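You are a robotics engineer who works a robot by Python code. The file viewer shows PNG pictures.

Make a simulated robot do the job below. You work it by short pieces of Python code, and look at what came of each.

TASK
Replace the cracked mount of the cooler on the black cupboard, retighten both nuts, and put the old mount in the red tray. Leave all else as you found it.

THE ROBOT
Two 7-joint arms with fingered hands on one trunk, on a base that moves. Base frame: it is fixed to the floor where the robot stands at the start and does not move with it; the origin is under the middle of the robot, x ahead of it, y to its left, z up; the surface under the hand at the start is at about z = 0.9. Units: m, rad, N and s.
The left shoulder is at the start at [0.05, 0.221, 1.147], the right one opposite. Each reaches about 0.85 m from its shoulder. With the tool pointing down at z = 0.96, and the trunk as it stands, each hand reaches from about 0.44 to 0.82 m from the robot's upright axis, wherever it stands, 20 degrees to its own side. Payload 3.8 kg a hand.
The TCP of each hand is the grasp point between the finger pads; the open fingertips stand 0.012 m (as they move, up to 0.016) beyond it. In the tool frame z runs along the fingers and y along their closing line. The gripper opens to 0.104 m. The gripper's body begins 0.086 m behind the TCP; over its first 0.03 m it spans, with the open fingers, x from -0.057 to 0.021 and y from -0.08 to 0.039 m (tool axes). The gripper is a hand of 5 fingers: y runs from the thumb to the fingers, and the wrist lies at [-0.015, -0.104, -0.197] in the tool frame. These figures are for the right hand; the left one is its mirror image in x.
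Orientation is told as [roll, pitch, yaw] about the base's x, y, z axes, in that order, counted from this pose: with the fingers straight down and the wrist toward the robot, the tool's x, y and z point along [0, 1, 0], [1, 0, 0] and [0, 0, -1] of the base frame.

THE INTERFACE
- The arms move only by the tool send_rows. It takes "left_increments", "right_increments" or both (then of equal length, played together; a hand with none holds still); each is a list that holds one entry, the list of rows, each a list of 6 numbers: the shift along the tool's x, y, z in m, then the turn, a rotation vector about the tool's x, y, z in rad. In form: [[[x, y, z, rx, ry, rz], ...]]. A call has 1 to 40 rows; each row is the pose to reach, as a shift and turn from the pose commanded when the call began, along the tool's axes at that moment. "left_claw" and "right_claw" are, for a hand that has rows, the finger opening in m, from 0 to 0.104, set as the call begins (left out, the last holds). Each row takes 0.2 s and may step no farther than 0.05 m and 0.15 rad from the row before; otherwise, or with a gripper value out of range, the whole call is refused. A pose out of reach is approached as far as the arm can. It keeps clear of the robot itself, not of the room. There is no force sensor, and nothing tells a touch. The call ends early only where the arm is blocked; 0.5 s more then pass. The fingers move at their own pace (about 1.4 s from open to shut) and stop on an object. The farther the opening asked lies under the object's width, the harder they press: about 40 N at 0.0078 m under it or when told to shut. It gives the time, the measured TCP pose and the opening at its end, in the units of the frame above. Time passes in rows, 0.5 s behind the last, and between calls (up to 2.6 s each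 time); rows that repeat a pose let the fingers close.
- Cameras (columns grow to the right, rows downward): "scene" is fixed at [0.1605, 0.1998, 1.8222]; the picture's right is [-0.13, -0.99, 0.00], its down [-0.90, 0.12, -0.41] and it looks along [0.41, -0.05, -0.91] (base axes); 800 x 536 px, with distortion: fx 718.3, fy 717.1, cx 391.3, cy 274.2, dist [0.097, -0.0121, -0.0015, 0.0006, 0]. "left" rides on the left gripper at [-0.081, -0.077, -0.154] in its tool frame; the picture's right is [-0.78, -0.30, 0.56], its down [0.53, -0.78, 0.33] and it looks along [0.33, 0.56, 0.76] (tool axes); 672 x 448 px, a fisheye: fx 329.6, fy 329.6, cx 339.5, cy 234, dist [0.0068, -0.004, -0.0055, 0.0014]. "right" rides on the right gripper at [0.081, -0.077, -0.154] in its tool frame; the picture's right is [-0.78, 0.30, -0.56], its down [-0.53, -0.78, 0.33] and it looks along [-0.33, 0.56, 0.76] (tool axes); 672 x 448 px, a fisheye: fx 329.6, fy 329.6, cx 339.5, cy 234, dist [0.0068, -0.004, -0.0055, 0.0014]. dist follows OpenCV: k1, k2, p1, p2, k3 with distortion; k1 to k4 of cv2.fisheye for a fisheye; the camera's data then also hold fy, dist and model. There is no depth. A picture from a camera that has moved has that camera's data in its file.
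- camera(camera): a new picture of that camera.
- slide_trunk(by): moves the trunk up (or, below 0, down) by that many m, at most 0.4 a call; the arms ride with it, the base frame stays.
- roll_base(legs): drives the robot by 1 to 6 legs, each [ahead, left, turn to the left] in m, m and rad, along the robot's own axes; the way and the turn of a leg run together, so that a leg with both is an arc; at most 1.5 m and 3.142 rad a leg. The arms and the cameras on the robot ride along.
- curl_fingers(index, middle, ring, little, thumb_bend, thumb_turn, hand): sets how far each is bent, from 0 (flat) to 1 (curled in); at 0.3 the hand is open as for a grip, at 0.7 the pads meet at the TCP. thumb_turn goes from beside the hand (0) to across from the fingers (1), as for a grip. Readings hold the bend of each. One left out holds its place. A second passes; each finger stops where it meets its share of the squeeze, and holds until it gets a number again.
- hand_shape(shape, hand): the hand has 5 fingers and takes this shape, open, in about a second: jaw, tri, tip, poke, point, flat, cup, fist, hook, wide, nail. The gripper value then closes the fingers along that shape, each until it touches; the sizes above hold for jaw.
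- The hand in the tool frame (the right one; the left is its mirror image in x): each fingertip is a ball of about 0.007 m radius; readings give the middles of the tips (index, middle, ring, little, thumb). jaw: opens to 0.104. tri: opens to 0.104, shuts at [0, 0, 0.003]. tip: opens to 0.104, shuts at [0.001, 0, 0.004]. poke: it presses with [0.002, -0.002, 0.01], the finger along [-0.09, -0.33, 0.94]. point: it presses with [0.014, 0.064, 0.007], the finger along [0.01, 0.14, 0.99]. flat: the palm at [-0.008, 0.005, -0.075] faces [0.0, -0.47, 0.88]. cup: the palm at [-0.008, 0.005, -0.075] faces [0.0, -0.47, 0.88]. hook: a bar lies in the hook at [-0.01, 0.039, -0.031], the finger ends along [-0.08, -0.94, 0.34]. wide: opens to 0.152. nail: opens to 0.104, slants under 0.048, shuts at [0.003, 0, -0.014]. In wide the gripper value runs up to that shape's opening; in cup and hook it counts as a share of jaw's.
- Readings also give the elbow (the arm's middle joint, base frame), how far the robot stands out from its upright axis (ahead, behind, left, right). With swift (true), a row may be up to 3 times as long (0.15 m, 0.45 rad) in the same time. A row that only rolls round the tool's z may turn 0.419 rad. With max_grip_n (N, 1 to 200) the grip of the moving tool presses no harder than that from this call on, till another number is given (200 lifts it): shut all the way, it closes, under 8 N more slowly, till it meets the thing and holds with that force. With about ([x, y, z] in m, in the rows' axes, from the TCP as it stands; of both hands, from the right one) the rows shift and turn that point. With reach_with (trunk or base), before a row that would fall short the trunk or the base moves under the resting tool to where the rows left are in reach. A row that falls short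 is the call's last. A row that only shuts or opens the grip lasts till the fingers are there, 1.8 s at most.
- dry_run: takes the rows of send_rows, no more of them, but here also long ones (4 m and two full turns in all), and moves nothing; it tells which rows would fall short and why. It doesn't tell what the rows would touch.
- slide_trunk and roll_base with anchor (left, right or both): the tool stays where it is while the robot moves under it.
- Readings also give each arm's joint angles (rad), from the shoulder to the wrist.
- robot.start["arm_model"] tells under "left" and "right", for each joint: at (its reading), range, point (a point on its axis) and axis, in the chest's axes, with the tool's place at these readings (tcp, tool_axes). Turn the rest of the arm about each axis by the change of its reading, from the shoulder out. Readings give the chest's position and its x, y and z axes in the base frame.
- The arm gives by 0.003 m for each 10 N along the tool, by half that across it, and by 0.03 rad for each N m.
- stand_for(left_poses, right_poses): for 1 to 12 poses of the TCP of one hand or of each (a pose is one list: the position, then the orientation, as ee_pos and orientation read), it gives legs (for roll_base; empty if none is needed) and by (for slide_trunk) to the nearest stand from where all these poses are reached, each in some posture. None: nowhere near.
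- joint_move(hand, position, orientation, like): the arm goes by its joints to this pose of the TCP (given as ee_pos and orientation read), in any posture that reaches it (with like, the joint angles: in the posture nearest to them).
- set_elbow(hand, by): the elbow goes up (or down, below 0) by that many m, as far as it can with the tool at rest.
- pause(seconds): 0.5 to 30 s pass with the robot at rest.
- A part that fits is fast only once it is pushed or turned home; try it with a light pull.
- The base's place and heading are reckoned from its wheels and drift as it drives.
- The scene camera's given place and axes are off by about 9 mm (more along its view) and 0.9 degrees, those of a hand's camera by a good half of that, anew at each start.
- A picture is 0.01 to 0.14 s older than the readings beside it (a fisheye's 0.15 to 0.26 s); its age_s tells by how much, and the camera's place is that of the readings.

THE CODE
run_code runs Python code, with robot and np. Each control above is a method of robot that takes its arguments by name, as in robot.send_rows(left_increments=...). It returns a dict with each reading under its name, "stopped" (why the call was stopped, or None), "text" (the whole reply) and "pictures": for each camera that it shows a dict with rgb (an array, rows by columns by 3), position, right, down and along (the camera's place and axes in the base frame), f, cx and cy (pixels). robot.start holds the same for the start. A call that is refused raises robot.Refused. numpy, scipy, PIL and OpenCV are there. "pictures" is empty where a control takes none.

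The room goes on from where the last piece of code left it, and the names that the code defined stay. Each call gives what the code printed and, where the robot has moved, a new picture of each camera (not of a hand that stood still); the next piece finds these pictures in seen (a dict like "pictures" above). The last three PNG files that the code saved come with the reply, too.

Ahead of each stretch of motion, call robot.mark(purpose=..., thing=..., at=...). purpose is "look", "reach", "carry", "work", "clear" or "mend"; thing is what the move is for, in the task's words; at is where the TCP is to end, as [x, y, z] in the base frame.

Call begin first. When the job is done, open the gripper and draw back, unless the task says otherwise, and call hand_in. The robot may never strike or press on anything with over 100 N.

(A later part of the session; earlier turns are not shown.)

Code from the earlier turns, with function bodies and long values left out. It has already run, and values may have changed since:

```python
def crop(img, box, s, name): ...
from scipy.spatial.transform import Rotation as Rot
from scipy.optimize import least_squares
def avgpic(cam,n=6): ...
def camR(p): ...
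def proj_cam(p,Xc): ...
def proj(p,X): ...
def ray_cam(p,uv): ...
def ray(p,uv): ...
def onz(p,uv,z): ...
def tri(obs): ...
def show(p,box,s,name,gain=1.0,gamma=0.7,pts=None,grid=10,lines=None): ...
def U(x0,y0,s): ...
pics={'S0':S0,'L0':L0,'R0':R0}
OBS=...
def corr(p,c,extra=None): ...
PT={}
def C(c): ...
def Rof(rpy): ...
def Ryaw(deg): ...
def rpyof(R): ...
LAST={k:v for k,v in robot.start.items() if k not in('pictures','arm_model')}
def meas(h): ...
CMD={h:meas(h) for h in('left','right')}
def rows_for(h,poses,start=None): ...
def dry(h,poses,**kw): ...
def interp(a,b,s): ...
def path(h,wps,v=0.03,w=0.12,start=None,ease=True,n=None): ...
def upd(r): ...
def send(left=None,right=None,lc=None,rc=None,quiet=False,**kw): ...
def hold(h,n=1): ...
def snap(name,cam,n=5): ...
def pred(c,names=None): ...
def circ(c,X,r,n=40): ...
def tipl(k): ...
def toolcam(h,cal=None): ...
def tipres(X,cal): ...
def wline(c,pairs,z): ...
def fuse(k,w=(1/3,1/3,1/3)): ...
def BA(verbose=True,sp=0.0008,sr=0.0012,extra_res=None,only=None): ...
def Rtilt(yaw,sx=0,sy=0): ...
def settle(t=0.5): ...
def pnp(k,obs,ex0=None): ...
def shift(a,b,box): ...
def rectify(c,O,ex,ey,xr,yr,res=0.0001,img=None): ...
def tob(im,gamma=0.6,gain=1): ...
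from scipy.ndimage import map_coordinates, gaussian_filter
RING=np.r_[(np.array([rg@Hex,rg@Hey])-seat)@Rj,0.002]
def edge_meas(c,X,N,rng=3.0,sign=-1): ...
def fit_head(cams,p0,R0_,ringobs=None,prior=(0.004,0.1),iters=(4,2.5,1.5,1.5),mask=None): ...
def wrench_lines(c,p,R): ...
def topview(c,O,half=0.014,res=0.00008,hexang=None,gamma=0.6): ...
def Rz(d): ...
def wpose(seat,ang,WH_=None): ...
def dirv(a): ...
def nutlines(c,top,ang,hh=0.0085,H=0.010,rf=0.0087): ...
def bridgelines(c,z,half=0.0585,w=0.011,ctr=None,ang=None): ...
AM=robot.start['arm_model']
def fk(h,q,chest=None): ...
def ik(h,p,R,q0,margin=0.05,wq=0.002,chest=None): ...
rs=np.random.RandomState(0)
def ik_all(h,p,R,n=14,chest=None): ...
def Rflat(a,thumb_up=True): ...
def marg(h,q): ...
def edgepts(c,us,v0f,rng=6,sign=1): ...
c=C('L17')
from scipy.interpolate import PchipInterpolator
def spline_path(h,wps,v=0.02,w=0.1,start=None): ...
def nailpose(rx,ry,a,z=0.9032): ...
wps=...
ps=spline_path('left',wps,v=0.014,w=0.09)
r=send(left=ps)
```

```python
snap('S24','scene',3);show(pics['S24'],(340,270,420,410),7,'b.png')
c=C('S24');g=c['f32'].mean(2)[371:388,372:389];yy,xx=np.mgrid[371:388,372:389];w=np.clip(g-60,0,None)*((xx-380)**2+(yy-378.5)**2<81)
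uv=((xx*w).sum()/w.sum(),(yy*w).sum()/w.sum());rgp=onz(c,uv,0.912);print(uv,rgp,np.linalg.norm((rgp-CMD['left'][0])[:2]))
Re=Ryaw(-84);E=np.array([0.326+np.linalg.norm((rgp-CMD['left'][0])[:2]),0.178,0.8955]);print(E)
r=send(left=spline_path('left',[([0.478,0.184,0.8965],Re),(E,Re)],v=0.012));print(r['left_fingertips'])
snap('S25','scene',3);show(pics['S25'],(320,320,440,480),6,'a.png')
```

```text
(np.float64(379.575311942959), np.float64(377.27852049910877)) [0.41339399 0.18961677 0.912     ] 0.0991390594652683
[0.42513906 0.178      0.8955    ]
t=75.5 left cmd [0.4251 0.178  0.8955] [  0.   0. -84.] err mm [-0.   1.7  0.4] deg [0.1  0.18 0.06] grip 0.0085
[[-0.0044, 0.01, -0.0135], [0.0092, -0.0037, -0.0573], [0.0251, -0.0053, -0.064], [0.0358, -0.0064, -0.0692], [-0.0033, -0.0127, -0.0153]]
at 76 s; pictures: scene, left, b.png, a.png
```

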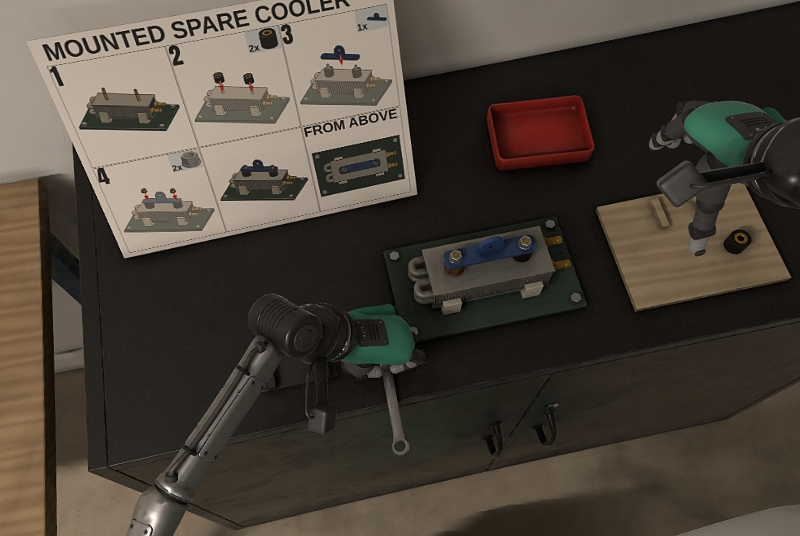

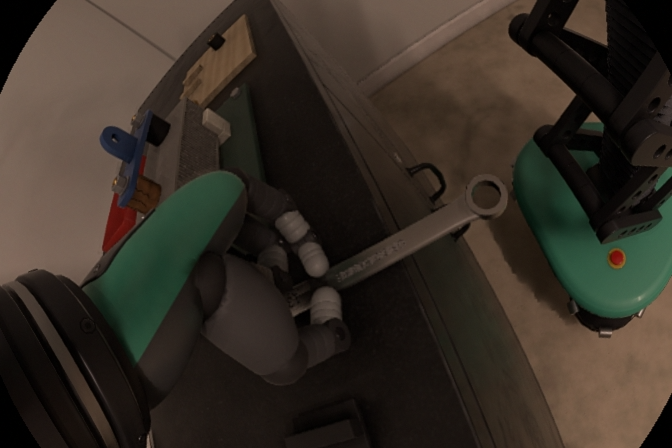

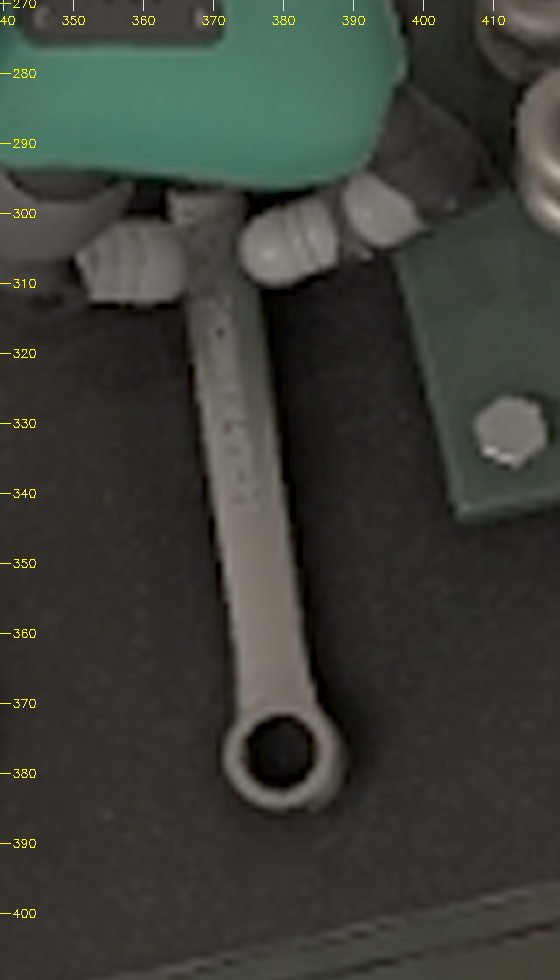

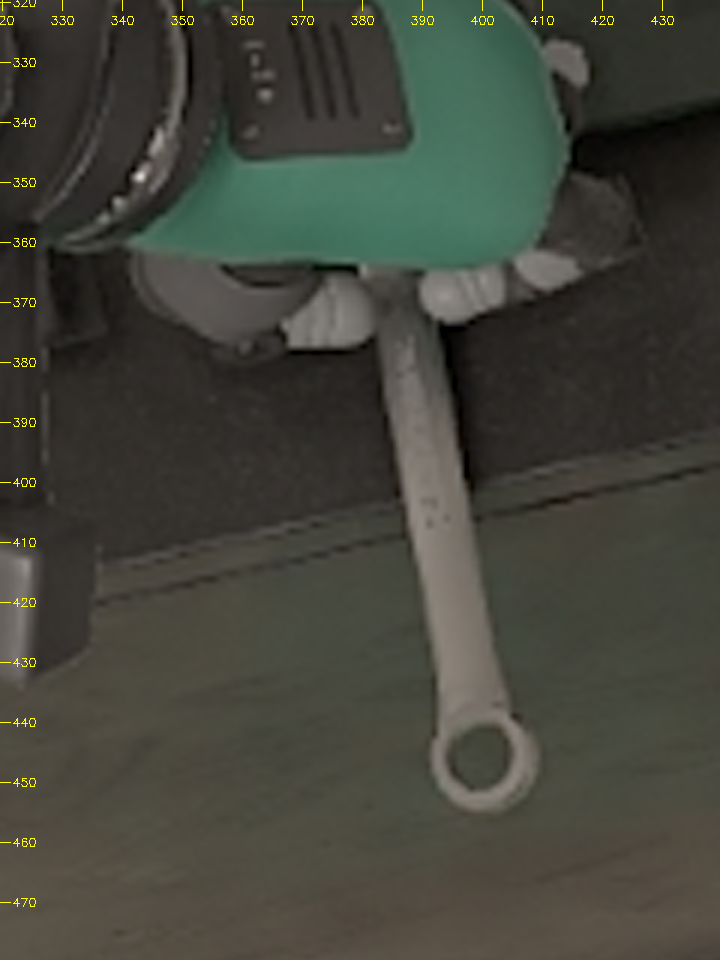

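```python
r=send(left=[(E-[0,0,0.001],Re)]*2,lc=0.022);print(r['left_fingertips'])
r=send(left=path('left',[(E+[0,0,0.05],Re)],v=0.02));print(r['left_joint angles'])
snap('S26','scene',4);show(pics['S26'],(320,320,440,480),6,'a.png')
Rf=Rflat(2)
rv=Rot.from_matrix(Re.T@Rf).as_rotvec();print(np.degrees(np.linalg.norm(rv)))
for sg in(1,-1):
    ax=rv/np.linalg.norm(rv);an=np.linalg.norm(rv) if sg==1 else np.linalg.norm(rv)-2*np.pi
    Rs=[Re@Rot.from_rotvec(ax*an*f).as_matrix() for f in(0.33,0.66,1)]
    ps=spline_path('left',[([0.40,0.20,0.985],Rs[0]),([0.36,0.22,0.985],Rs[1]),([0.345,0.23,0.95],Rs[2]),([0.350,0.225,0.903],Rs[2])],v=0.03,w=0.13)
    print(sg,len(ps),dry('left',ps+[(np.array([0.352,0.178,0.903]),Rf)])['text'][:400])
    q=np.array(LAST['left_joint angles']);E_=[]
    for p,R in ps:
        q,e=ik('left',p,R,q);E_.append(e)
    print(np.round(q,2),max(E_))
```

```text
t=77.2 left cmd [0.4251 0.178  0.8945] [  0.   0. -84.] err mm [0.1 0.3 0.6] deg [-0.03  0.28 -0.05] grip 0.023
[[-0.0031, 0.0184, -0.014], [0.0087, -0.0038, -0.0481], [0.024, -0.007, -0.0567], [0.0359, -0.009, -0.0626], [-0.0023, -0.0185, -0.0145]]
t=78.5 left cmd [0.4251 0.178  0.9455] [  0.   0. -84.] err mm [ 1.5 -0.1 -0.6] deg [0.11 0.07 0.06] grip 0.023
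[0.935, 1.094, -0.682, 2.007, 1.763, -1.37, -0.719]
177.1718601325571
1 28 every row is in reach
left fingertips at the last pose, as now bent (base frame): [[0.355, 0.193, 0.886], [0.342, 0.226, 0.908], [0.325, 0.234, 0.911], [0.314, 0.24, 0.912], [0.354, 0.194, 0.923]]
[ 0.61  1.72 -0.98  2.07  2.55 -0.92  1.38] 3.397301593691214e-06
-1 29 left hand would fall short: row 19, 20, 21, 22, 23, 24, 25, 26 (row 19: joint 1, 3, 7 at its end (1 is at the shoulder); short by 0.004 m and 0.14 rad; another posture of the arm reaches the last pose; with reach_with the robot looks for a place from which the rows are in reach)
left fingertips at the last pose, as now bent (base frame): [[0.355, 0.193, 0.886], [0.342, 0.226, 0.908], [0.325, 0.234
[ 1.76  1.71 -2.05  2.07 -0.77  1.01 -1.63] 0.168532279009875
at 79 s; pictures: scene, left, a.png
```

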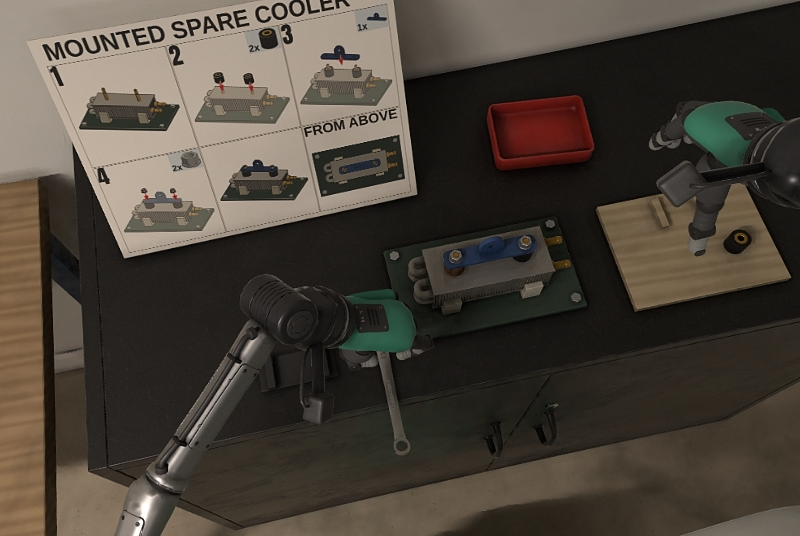

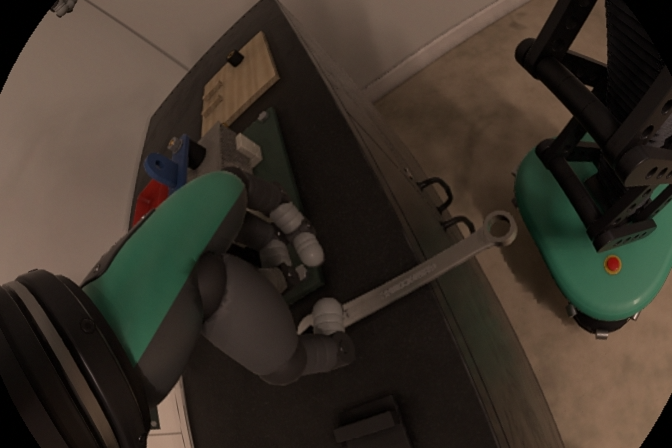

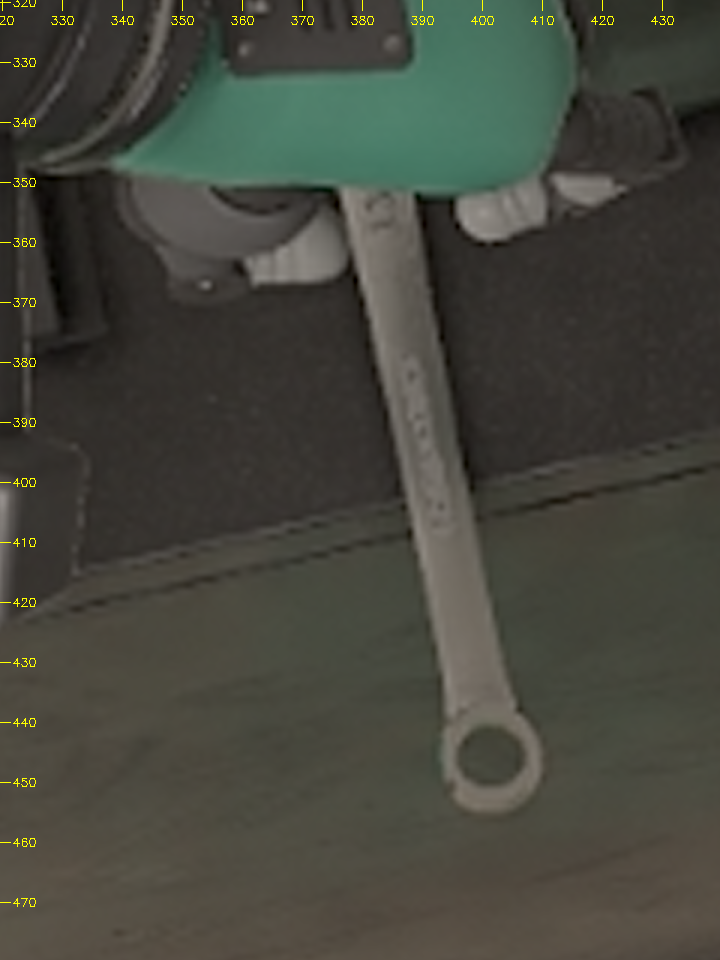

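```python
ax=rv/np.linalg.norm(rv);an=np.linalg.norm(rv)
Rs=[Re@Rot.from_rotvec(ax*an*f).as_matrix() for f in(0.33,0.66,1)]
ps=spline_path('left',[([0.40,0.20,0.985],Rs[0]),([0.36,0.22,0.985],Rs[1]),([0.342,0.225,0.935],Rs[2])],v=0.03,w=0.13)
robot.mark(purpose='reach',thing='spanner',at=[0.352,0.178,0.904])
r=send(left=ps);print(r['left_joint angles'],r['left_elbow'])
r=robot.hand_shape(shape='tri',hand='left');upd(r)
snap('L27','left',5);fuse('L27');snap('S27','scene',5)
show(pics['S27'],(330,310,450,470),6,'a.png');show(pics['L27'],(280,60,672,400),3,'b.png',pts=pred('L27'),grid=20)
```

```text
code58:6: UserWarning: Gimbal lock detected. Setting third angle to zero since it is not possible to uniquely determine all angles.
  r=send(left=ps);print(r['left_joint angles'],r['left_elbow'])
t=84.1 left cmd [0.342 0.225 0.935] [-92.  90.   0.] err mm [-1.   1.2  1. ] deg [-0.01 -0.    0.07] grip 0.023
[0.639, 1.812, -0.956, 2.133, 2.609, -0.944, 1.393] [0.0413, 0.5097, 1.1945]
at 85 s; pictures: scene, left, a.png, b.png
```

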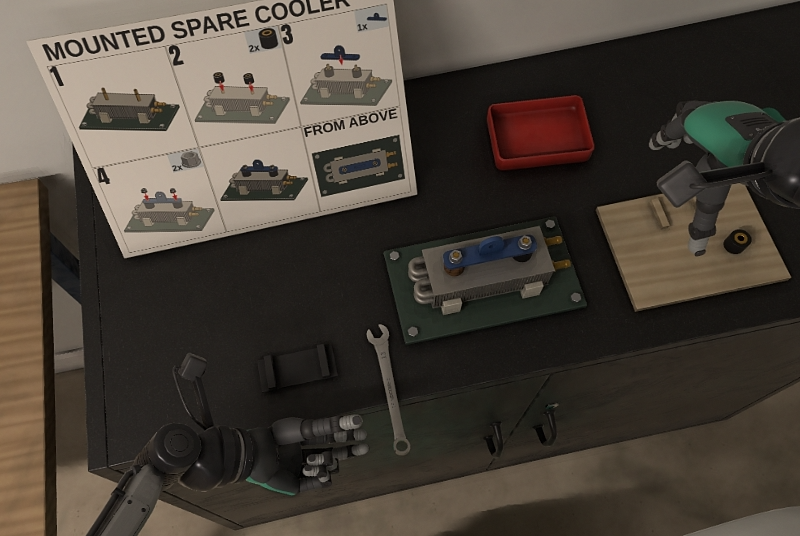

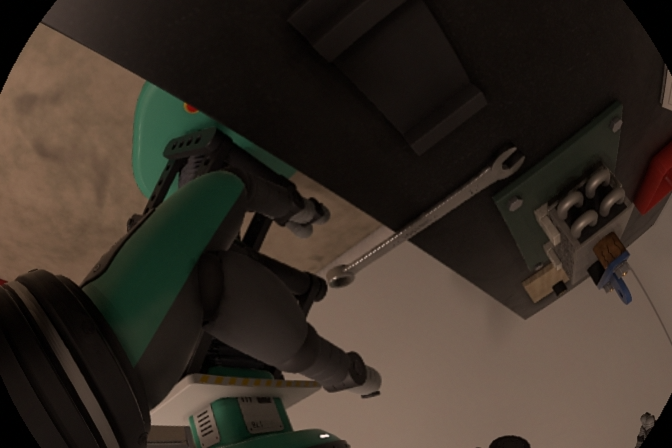

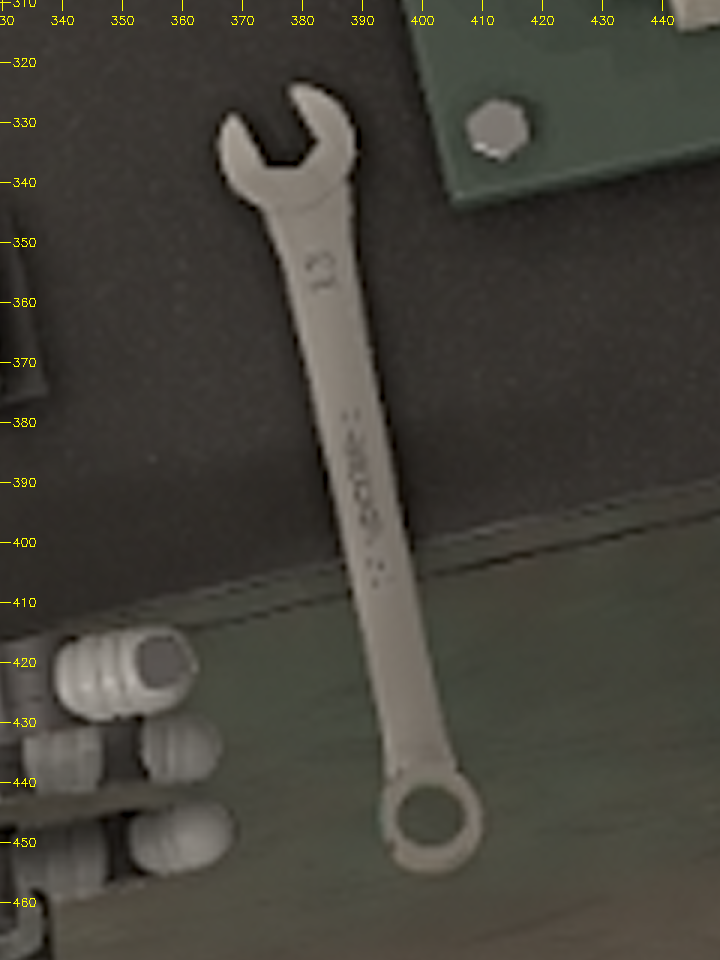

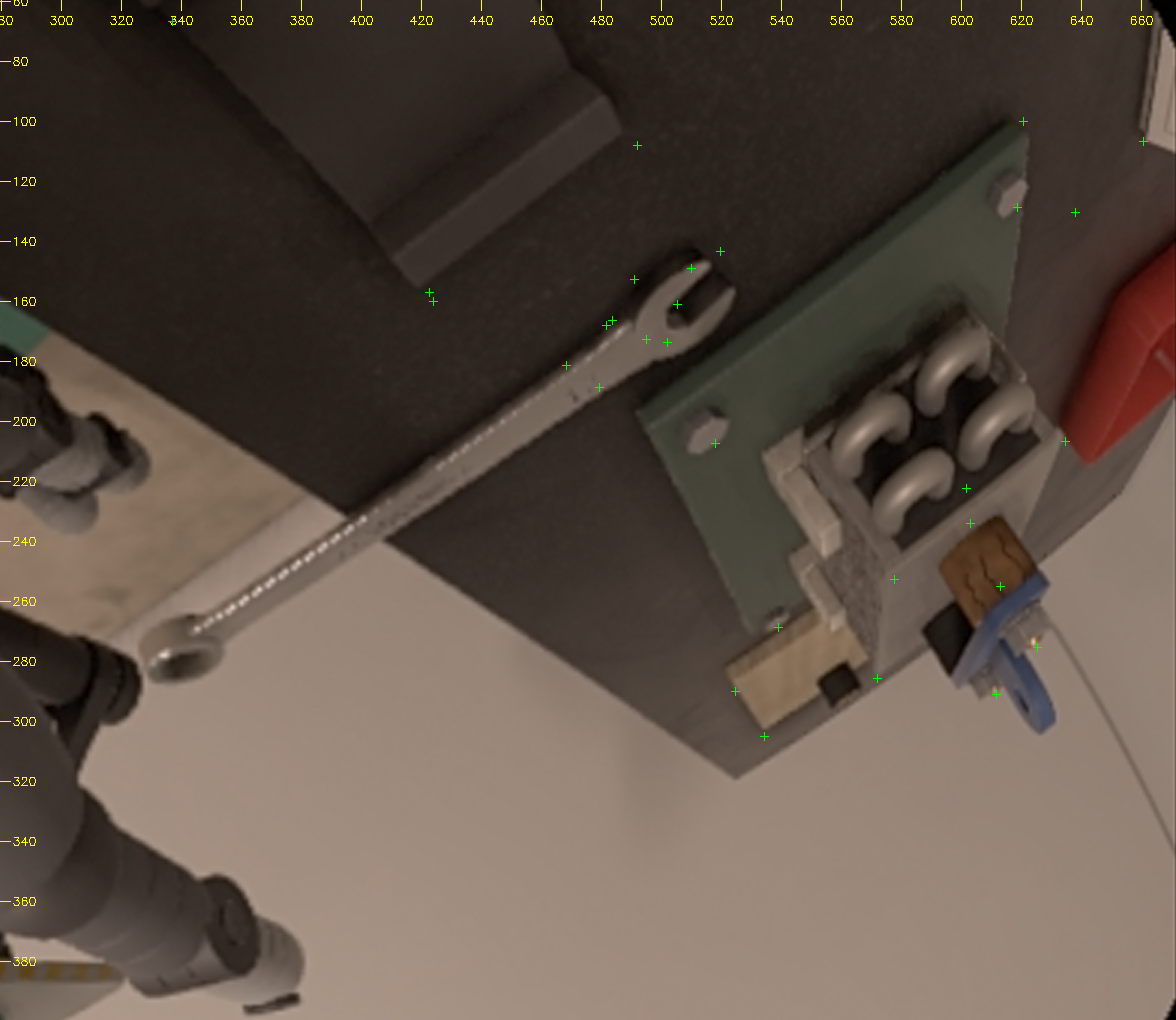

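```python
import warnings;warnings.filterwarnings('ignore')
KEY=['studL','studR','cBL','cBR','cFR','cFL','bBR','bFR','bFL','bBL','boardBL','boardFL','boardFR','bar2BR','bar2FR','bar1FR','bar1BR']
show(pics['L27'],(500,180,650,315),8,'a.png',pts=pred('L27',KEY),gamma=0.55)
show(pics['L27'],(480,90,650,200),7,'b.png',pts=pred('L27',KEY),gamma=0.55)
show(pics['L27'],(315,10,500,300),4,'c.png',pts=pred('L27',KEY),gamma=0.45)
```

```text
at 85 s; pictures: a.png, b.png, c.png
```

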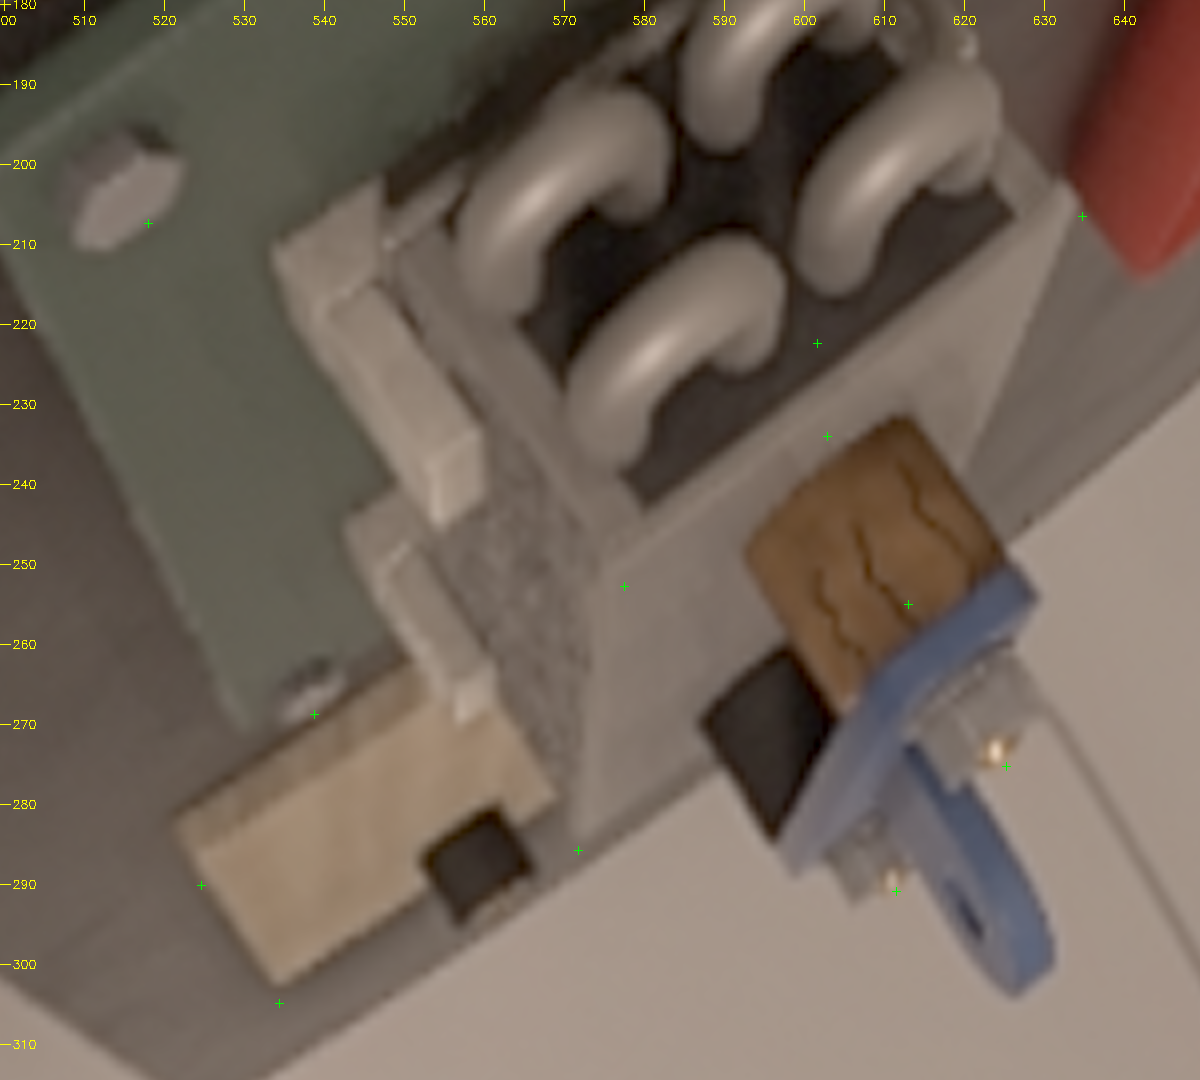

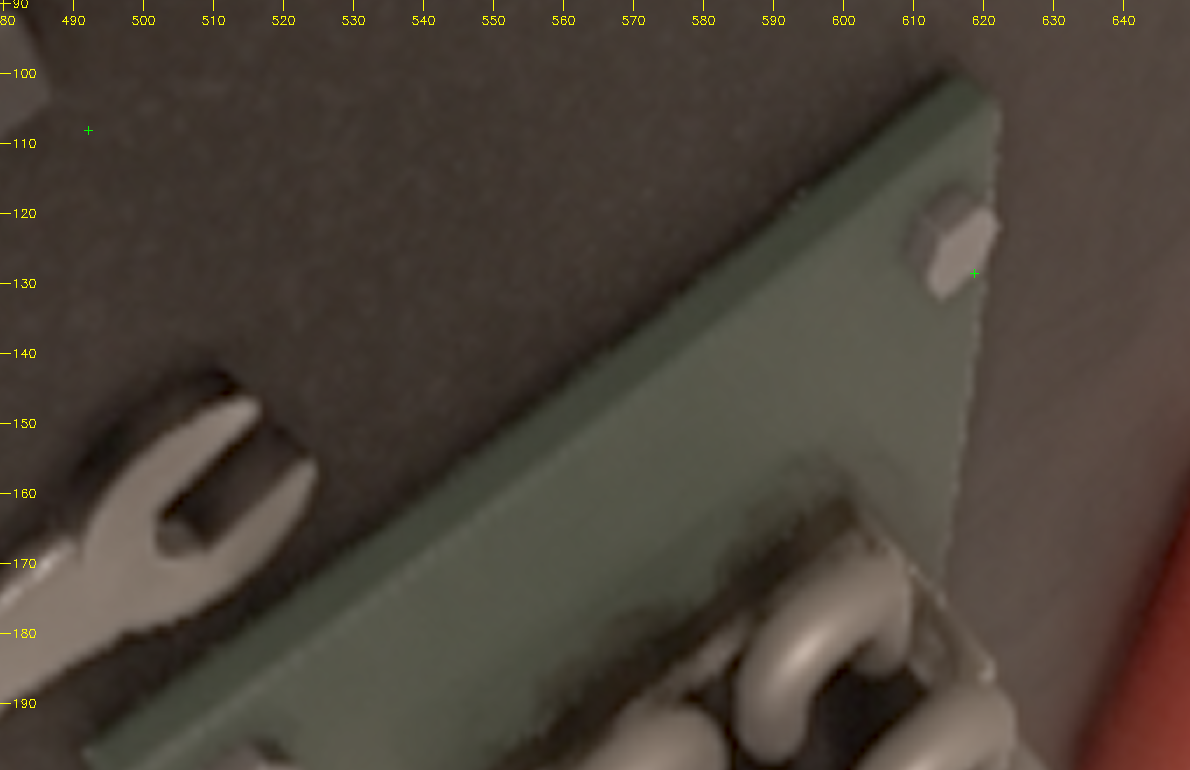

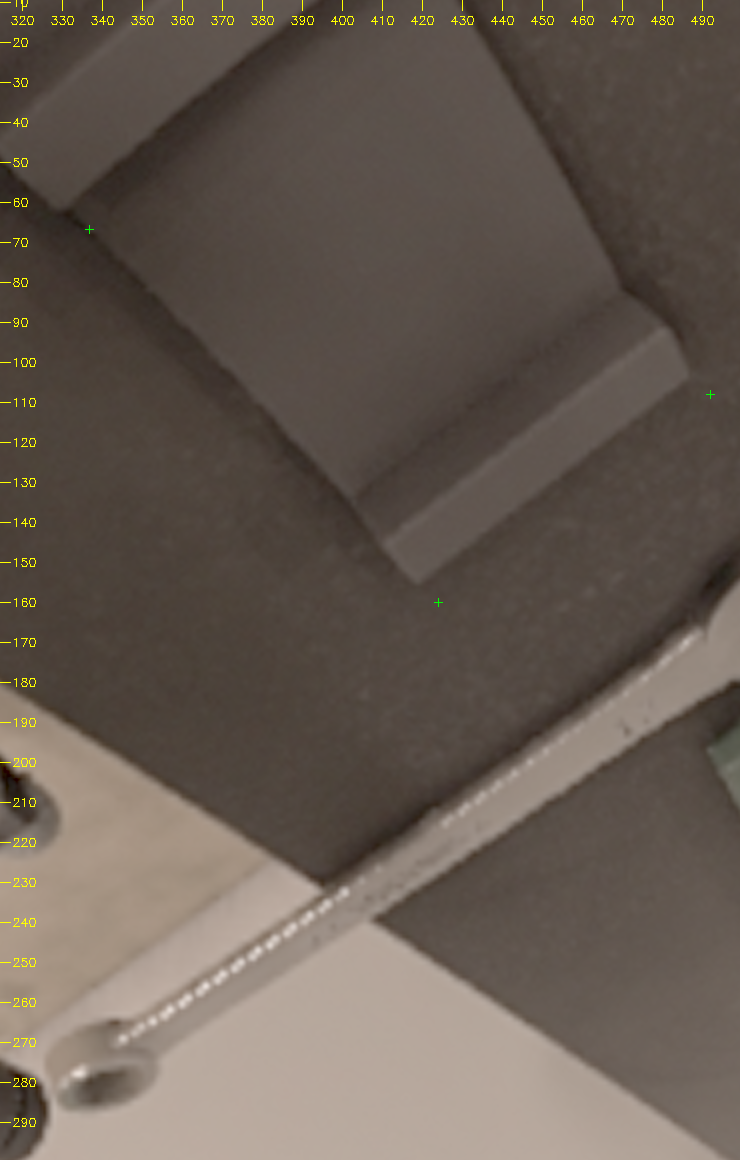

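```python
a8=U(500,180,8);b7=U(480,90,7);c4=U(315,10,4);s6=U(330,310,6)
for k,uv in {'bFL':a8(127,201),'bFR':a8(312,701),'cFL':a8(603,567),'cFR':a8(572,835),'cBL':a8(1076,196),'boardFL':a8(196,856),'boardFR':a8(278,987),'studL':a8(1000,752),'bBL':b7(962,252),'bar2BR':c4(690,377),'bar2FR':c4(418,585),'bar1FR':c4(60,211)}.items(): OBS[k]['L27']=uv
for k in('w5ring','w5j1','w5j2','pBL'): OBS.pop(k)
OBS['w6j1']={'L27':b7(259,412),'S27':s6(238,115)};OBS['w6j2']={'L27':b7(311,460),'S27':s6(291,92)}
OBS['w6ring']={'L27':c4(107,1086),'S27':s6(433,815)}
s=BA(extra_res=tipres,only=KEY+['sheet','rbaseFR','w6j1','w6j2','w6ring']);print(tipres.d)
```

```text
cost 86.37391013705852 EX {'L0': [-0.1, 0.2, 0.5, 0.2, -0.2, -0.4], 'R0': [0.0, 0.1, 0.2, 0.1, -0.1, 0.4], 'L1': [0.2, -0.2, 5.2, -0.4, 1.2, -4.3], 'L2': [-0.4, 0.0, 1.1, 1.9, 0.7, 0.2], 'L3': [-0.2, -0.4, -0.3, -0.0, 0.1, -0.2], 'L5': [-0.6, 0.1, -0.5, -0.2, -0.2, 1.2], 'L6': [-0.4, -0.1, 0.0, 0.2, -0.2, -0.5], 'L10': [0.5, -0.0, -0.1, -0.0, -0.6, 0.7], 'L11': [0.6, -0.2, -0.3, -0.4, -0.1, 1.0], 'L12': [-0.5, -0.2, 1.0, -0.2, -0.0, -13.5], 'L19': [-0.0, 0.7, -0.3, 0.5, 0.4, 0.1], 'L27': [0.1, -0.3, 0.2, -0.2, 0.6, 0.0]}
scene [ 0.0005  0.0073  0.0061 -0.0058 -0.0091 -0.0046] sd [0.0028 0.0032 0.0026 0.0033 0.0029 0.0015]
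left [ 0.0056  0.0039 -0.0034  0.0023 -0.0062  0.0016] sd [0.0007 0.0006 0.0008 0.0012 0.0013 0.0015]
right [ 0.0019  0.0017 -0.0001  0.006  -0.0021 -0.0022] sd [0.0011 0.001  0.0016 0.0029 0.0032 0.002 ]
studL [0.533  0.0774 1.0008] sd [0.7 0.5 0.8] {}
studR [ 0.5414 -0.0119  1.0007] sd [0.8 0.7 0.8] {}
cBL [0.5626 0.1158 0.9632] sd [0.7 0.5 0.7] {'L0': [0.6, 0.1]}
cBR [ 0.5792 -0.0442  0.9633] sd [0.8 0.7 0.7] {}
cFR [ 0.5113 -0.0507  0.9632] sd [0.8 0.7 0.7] {'L0': [0.7, -0.3], 'R0': [-0.6, 0.1]}
cFL [0.4964 0.1089 0.9633] sd [0.7 0.5 0.7] {'L0': [-0.6, 0.4], 'L27': [0.9, -0.1]}
bBR [ 0.6048 -0.0739  0.9128] sd [0.9 0.8 0.7] {}
bFR [ 0.4908 -0.0841  0.9128] sd [0.8 0.8 0.7] {}
bFL [0.4698 0.1388 0.9127] sd [0.7 0.5 0.7] {}
bBL [0.5832 0.1497 0.9127] sd [0.8 0.5 0.7] {'L12': [0.6, -0.2]}
boardBL [ 0.6237 -0.1449  0.9119] sd [1.1 1.1 1. ] {'R0': [-0.1, 0.6]}
boardFL [ 0.4647 -0.159   0.9118] sd [0.9 1.1 1. ] {'R0': [1.1, -0.2], 'L19': [0.3, 0.6], 'L27': [0.0, 1.0]}
boardFR [ 0.4848 -0.3697  0.9119] sd [1.1 1.8 1. ] {}
sheet [0.6818 0.1036 0.902 ] sd [1.4 0.7 1.5] {}
bar2BR [0.4668 0.2576 0.9138] sd [0.7 0.6 0.7] {}
bar1BR [0.46   0.3274 0.9137] sd [0.7 0.8 0.7] {'L2': [-0.2, 0.6], 'L6': [-0.2, -0.9]}
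bar2FR [0.4238 0.2534 0.9139] sd [0.7 0.6 0.7] {'L6': [0.5, 1.5]}
bar1FR [0.4172 0.3232 0.9137] sd [0.7 0.7 0.7] {}
rbaseFR [0.4244 0.2434 0.9038] sd [0.7 0.6 0.7] {'L12': [-0.6, -0.5]}
w6j1 [0.4823 0.1955 0.9054] sd [0.7 0.7 0.8] {}
w6j2 [0.487  0.1832 0.9056] sd [0.7 0.7 0.8] {}
w6ring [0.3244 0.172  0.9059] sd [0.8 0.7 0.8] {}
[ 9.81444433e-05 -2.68512738e-03 -1.00983342e-03]
at 85 s; pictures: none, as the robot has not moved
```

```python
TZ=0.9005
Rf=Rflat(4.8);GF=PT['w6ring']+0.0265*dirv(4.8);GF[2]=0.9015;GF=GF-0.0025*Rf[:,2];print(GF)
ps=spline_path('left',[(GF-0.035*Rf[:,2]+[-0.002,0,0.004],Rf),(GF-0.015*Rf[:,2],Rf),(GF,Rf)],v=0.012)
print(dry('left',ps)['text'][:200])
r=send(left=ps,lc=0.028);r=settle(0.5);print(r['left_fingertips'])
snap('L28','left',4);fuse('L28');snap('S28','scene',4)
show(pics['L28'],(260,130,560,360),4,'a.png',lines=tipl('L28'),pts=pred('L28',['w6j1','w6j2','w6ring']),gamma=0.55)
show(pics['S28'],(330,310,450,470),6,'b.png')
```

```text
[0.35061089 0.17672457 0.9015    ]
every row is in reach
left fingertips at the last pose, as now bent (base frame): [[0.359, 0.174, 0.849], [0.342, 0.173, 0.844], [0.321, 0.231, 0.91], [0.31, 0.236, 0.911], [0.351, 0.176, 0.963]]
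t=87.3 left cmd [0.3506 0.1767 0.9015] [-94.8  90.    0. ] err mm [-0.4 -0.1  2.1] deg [-0.07 -0.08  0.08] grip 0.029
[[-0.0093, 0.0202, 0.0041], [0.0092, 0.0206, 0.0044], [0.0251, -0.0071, -0.0548], [0.0362, -0.0083, -0.0606], [0.0001, -0.0207, 0.0033]]
at 88 s; pictures: scene, left, a.png, b.png
```

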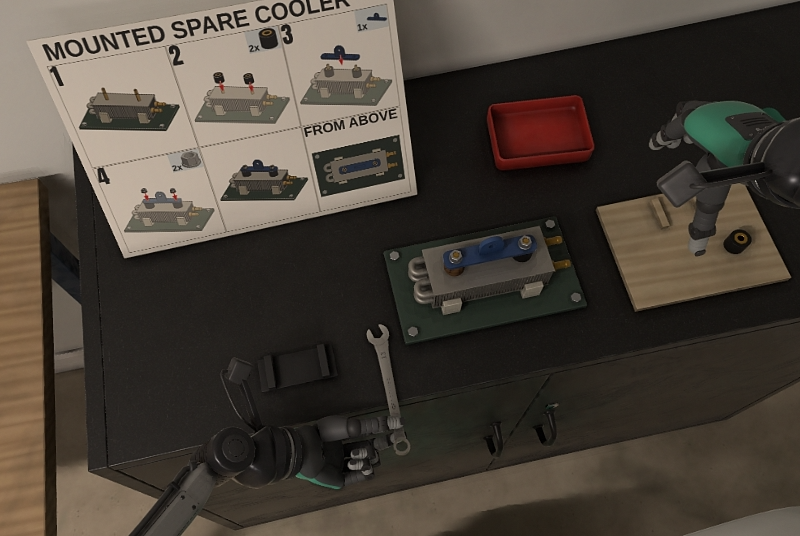

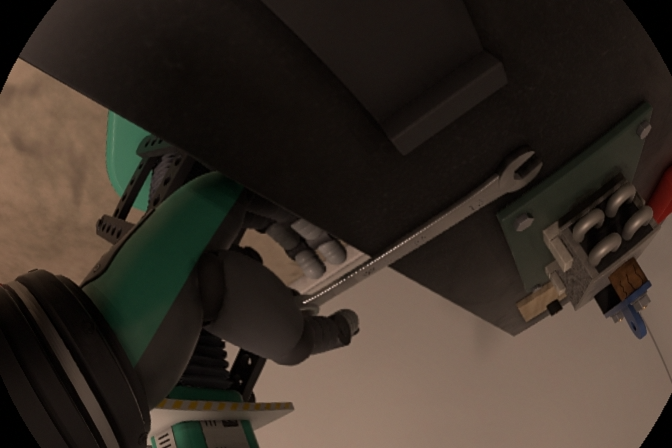

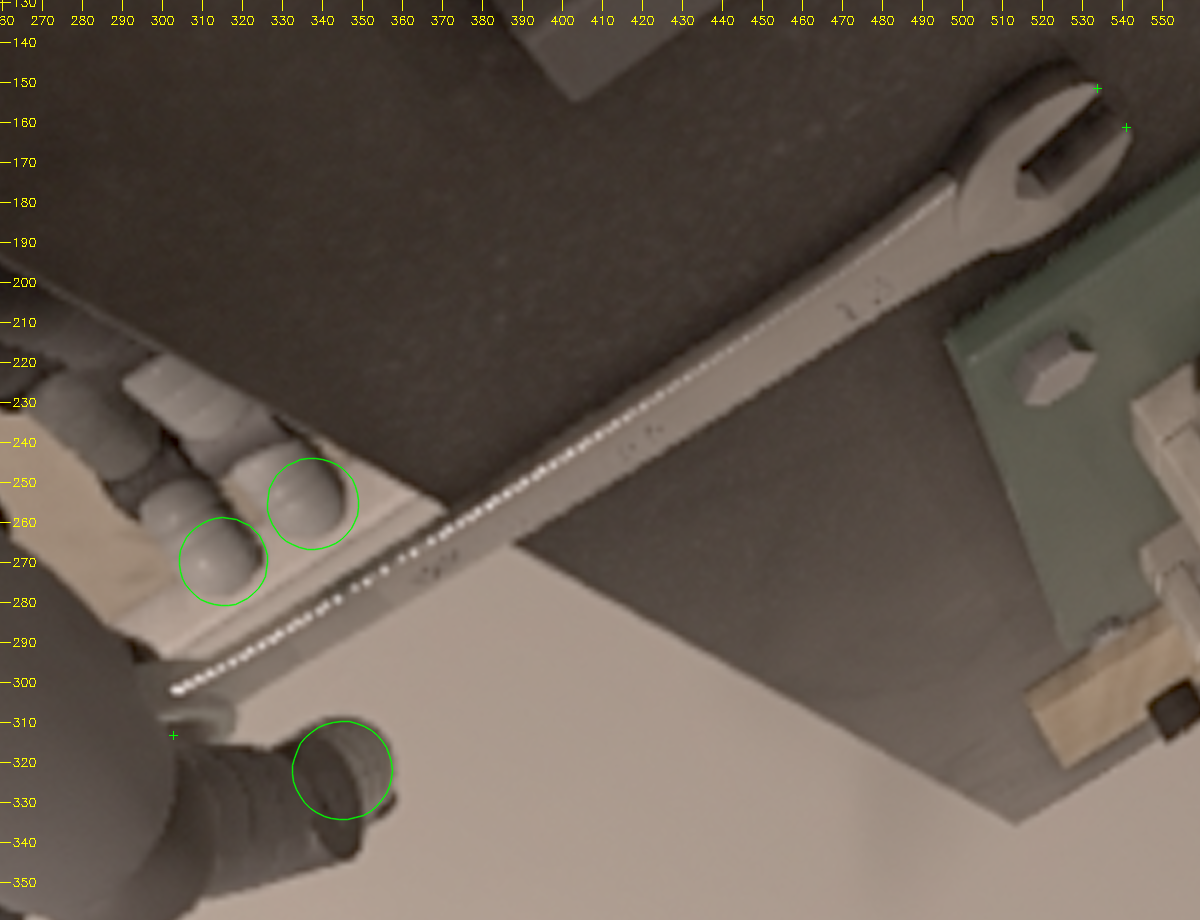

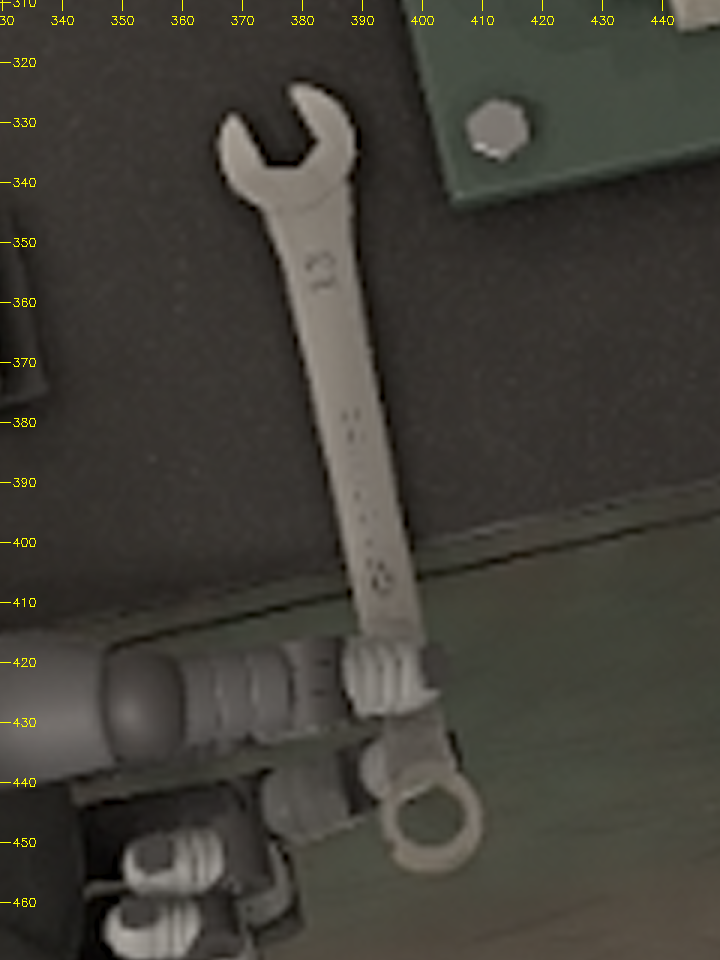

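```python
GF2=GF+0.0017*Rf[:,2]-[0,0,0.0005]
r=send(left=[(GF2,Rf)]*2)
r=send(left=hold('left',3),lc=0.0,max_grip_n=20);print(r['left_fingertips'])
r=settle(0.5);print(r['left_grip_width'],r['left_fingertips'])
snap('L29','left',4);fuse('L29');snap('S29','scene',4)
show(pics['L29'],(260,130,560,360),4,'a.png',lines=tipl('L29'),pts=pred('L29',['w6j1','w6j2','w6ring']),gamma=0.55)
show(pics['S29'],(330,310,450,470),6,'b.png')
```

```text
t=88.2 left cmd [0.3508 0.175  0.901 ] [-94.8  90.    0. ] err mm [0.5 0.7 0.5] deg [-0.07 -0.07  0.08] grip 0.0285
t=90.3 left cmd [0.3508 0.175  0.901 ] [-94.8  90.    0. ] err mm [0.5 0.7 0.4] deg [-0.2  -0.08 -0.03] grip 0.0
[[-0.0135, 0.0029, 0.0036], [0.0059, 0.0062, 0.0026], [0.0249, -0.0068, -0.061], [0.0361, -0.0069, -0.0664], [-0.001, -0.0087, 0.0023]]
0.0 [[-0.0088, 0.0047, 0.0049], [0.0087, 0.0056, 0.0031], [0.0236, -0.0066, -0.0643], [0.0361, -0.0065, -0.07], [0.0005, -0.0077, 0.0025]]
at 91 s; pictures: scene, left, a.png, b.png
```

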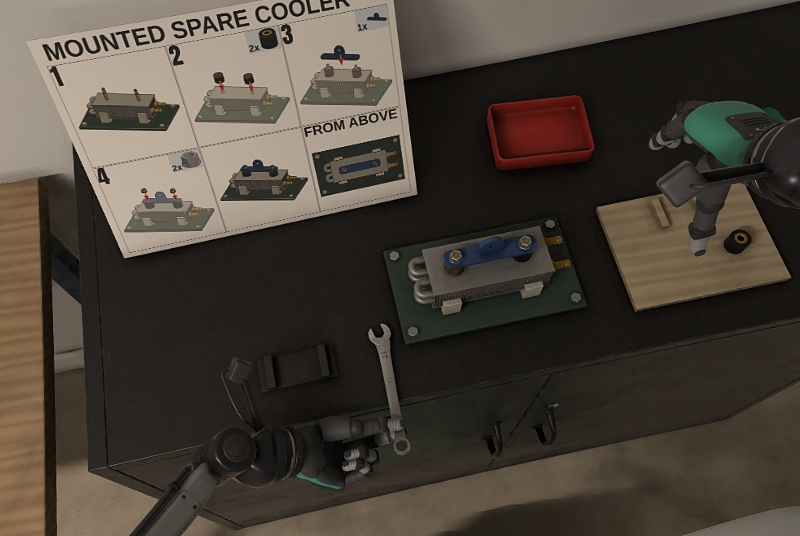

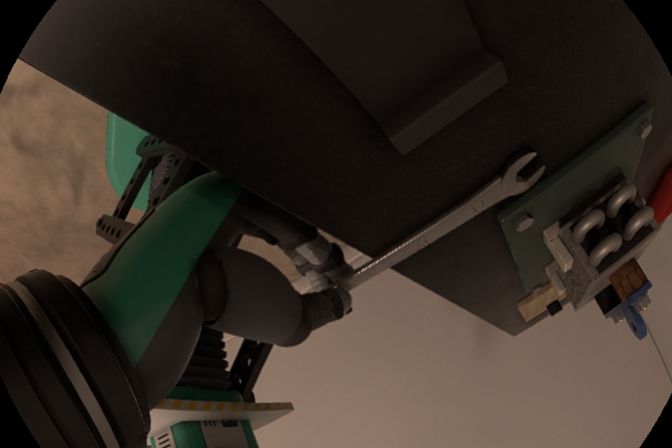

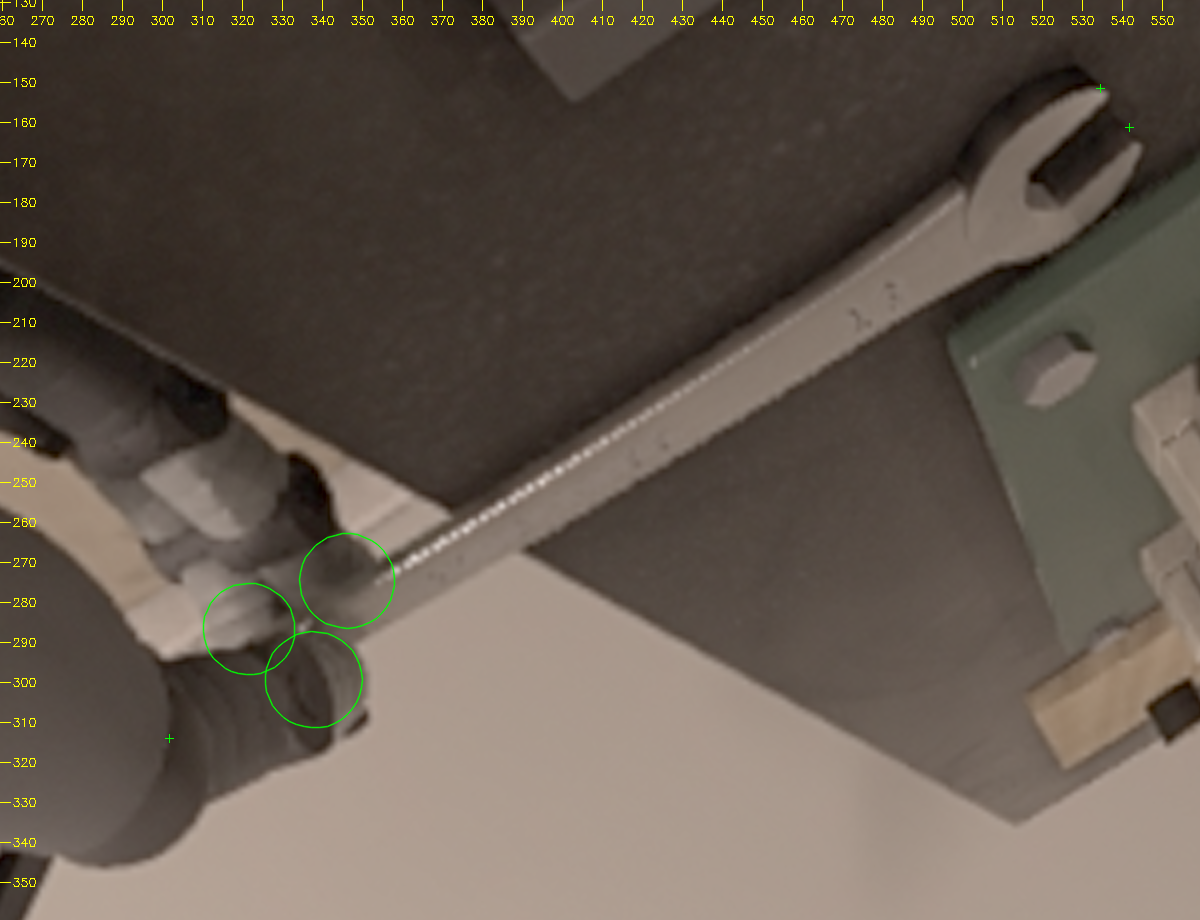

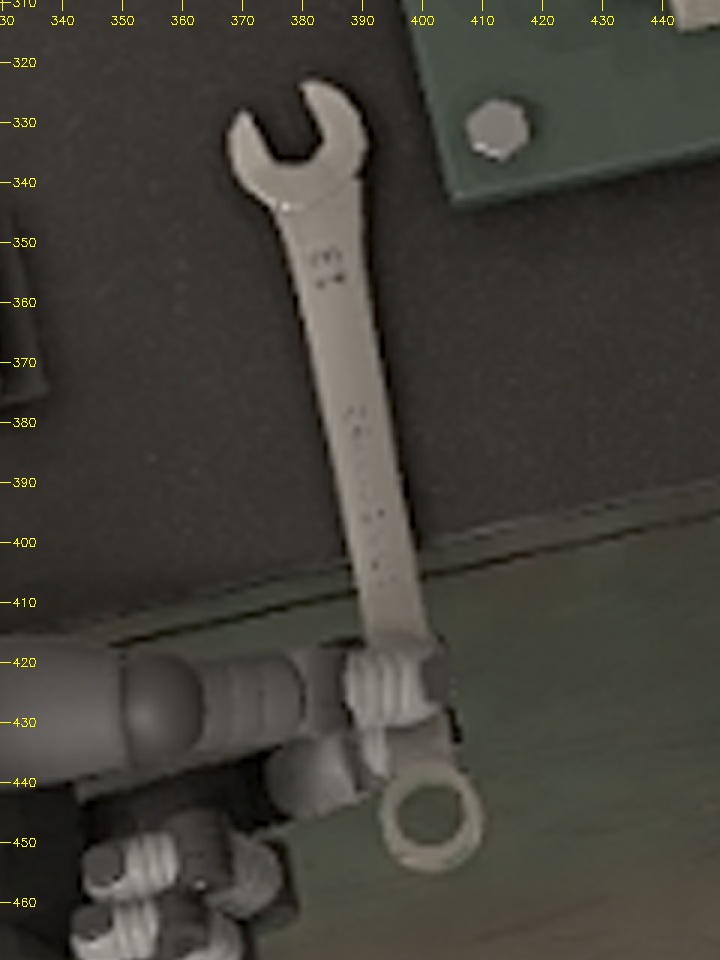

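```python
r=send(left=path('left',[(GF2+[0,0,0.008],Rf)],n=3));r=settle(1.0);print(r['left_grip_width'],r['left_fingertips'])
snap('L30','left',4);fuse('L30');snap('S30','scene',4)
pm,Rm=CMD['left']
def inhand(kL,kS,WH0,ringuv=None,iters=(5,3,2,1.5),prior=(0.004,0.1),extra=[]):
    pm,Rm=pics[kL]['cmd'];cams=[C(kL)]+([C(kS)] if kS else [])+extra
    p,R,s=fit_head(cams,pm+Rm@WH0[0],Rm@WH0[1],ringobs=[(C(kS),ringuv)] if ringuv is not None else None,iters=iters,prior=prior)
    return (Rm.T@(p-pm),Rm.T@R),(p,R),s
def wdesc(p,R):
    a=np.degrees(np.arctan2(R[1,0],R[0,0]));rv=np.degrees(Rot.from_matrix(Rz(-(a-14.6))@R@Rz(-14.6)).as_rotvec())
    return f'seat {np.round(p,4)} jaw dir {a:.1f} roll {rv[0]:.1f} pitch(down) {rv[1]:.1f}'
def ringcenter(c,uv0,r=7.0):
    t=np.linspace(0,2*np.pi,36,endpoint=False);img=c['f32'].mean(2);best=None
    for du in np.arange(-4,4.01,0.2):
        for dv in np.arange(-4,4.01,0.2):
            f=lambda rr:map_coordinates(img,[uv0[1]+dv+rr*np.sin(t),uv0[0]+du+rr*np.cos(t)],order=1)
            sc=np.mean(f(r*0.97)-f(r*0.55))
            if best is None or sc>best[0]: best=(sc,(uv0[0]+du,uv0[1]+dv))
    return best[1]
p0=PT['w6ring']+0.1512*dirv(4);p0[2]=0.9055+0.008
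WH0=(Rm.T@(p0-pm),Rm.T@Rz(4+14.6))
ruv=ringcenter(C('S30'),proj(C('S30'),PT['w6ring']+[0,0,0.008])[0])
WH,W,s=inhand('L30','S30',WH0,ruv,iters=(8,5,3,2,1.5));print(wdesc(*W),WH[0],s.cost,len(s.fun),'ring in tool',WH[0]+WH[1]@RING)
show(pics['L30'],(260,130,560,360),4,'a.png',lines=tipl('L30')+wrench_lines(C('L30'),*W),gamma=0.55)
show(pics['S30'],(330,310,450,470),6,'b.png',lines=wrench_lines(C('S30'),*W))
```

```text
t=91.8 left cmd [0.3508 0.175  0.909 ] [-94.8  90.    0. ] err mm [0.6 0.5 1. ] deg [-0.05 -0.09  0.08] grip 0.0
0.0 [[-0.0066, 0.0067, 0.0048], [0.0065, 0.0052, 0.0034], [0.0258, -0.0037, -0.0656], [0.0369, -0.0045, -0.0709], [-0.0009, -0.0073, 0.0028]]
seat [0.4757 0.1796 0.9068] jaw dir 17.2 roll -5.7 pitch(down) 3.1 [-0.12488182  0.00217063  0.0059297 ] 24.567682294273872 258 ring in tool [ 2.58353935e-02 -7.95377546e-03  2.37508068e-05]
at 93 s; pictures: scene, left, a.png, b.png
```

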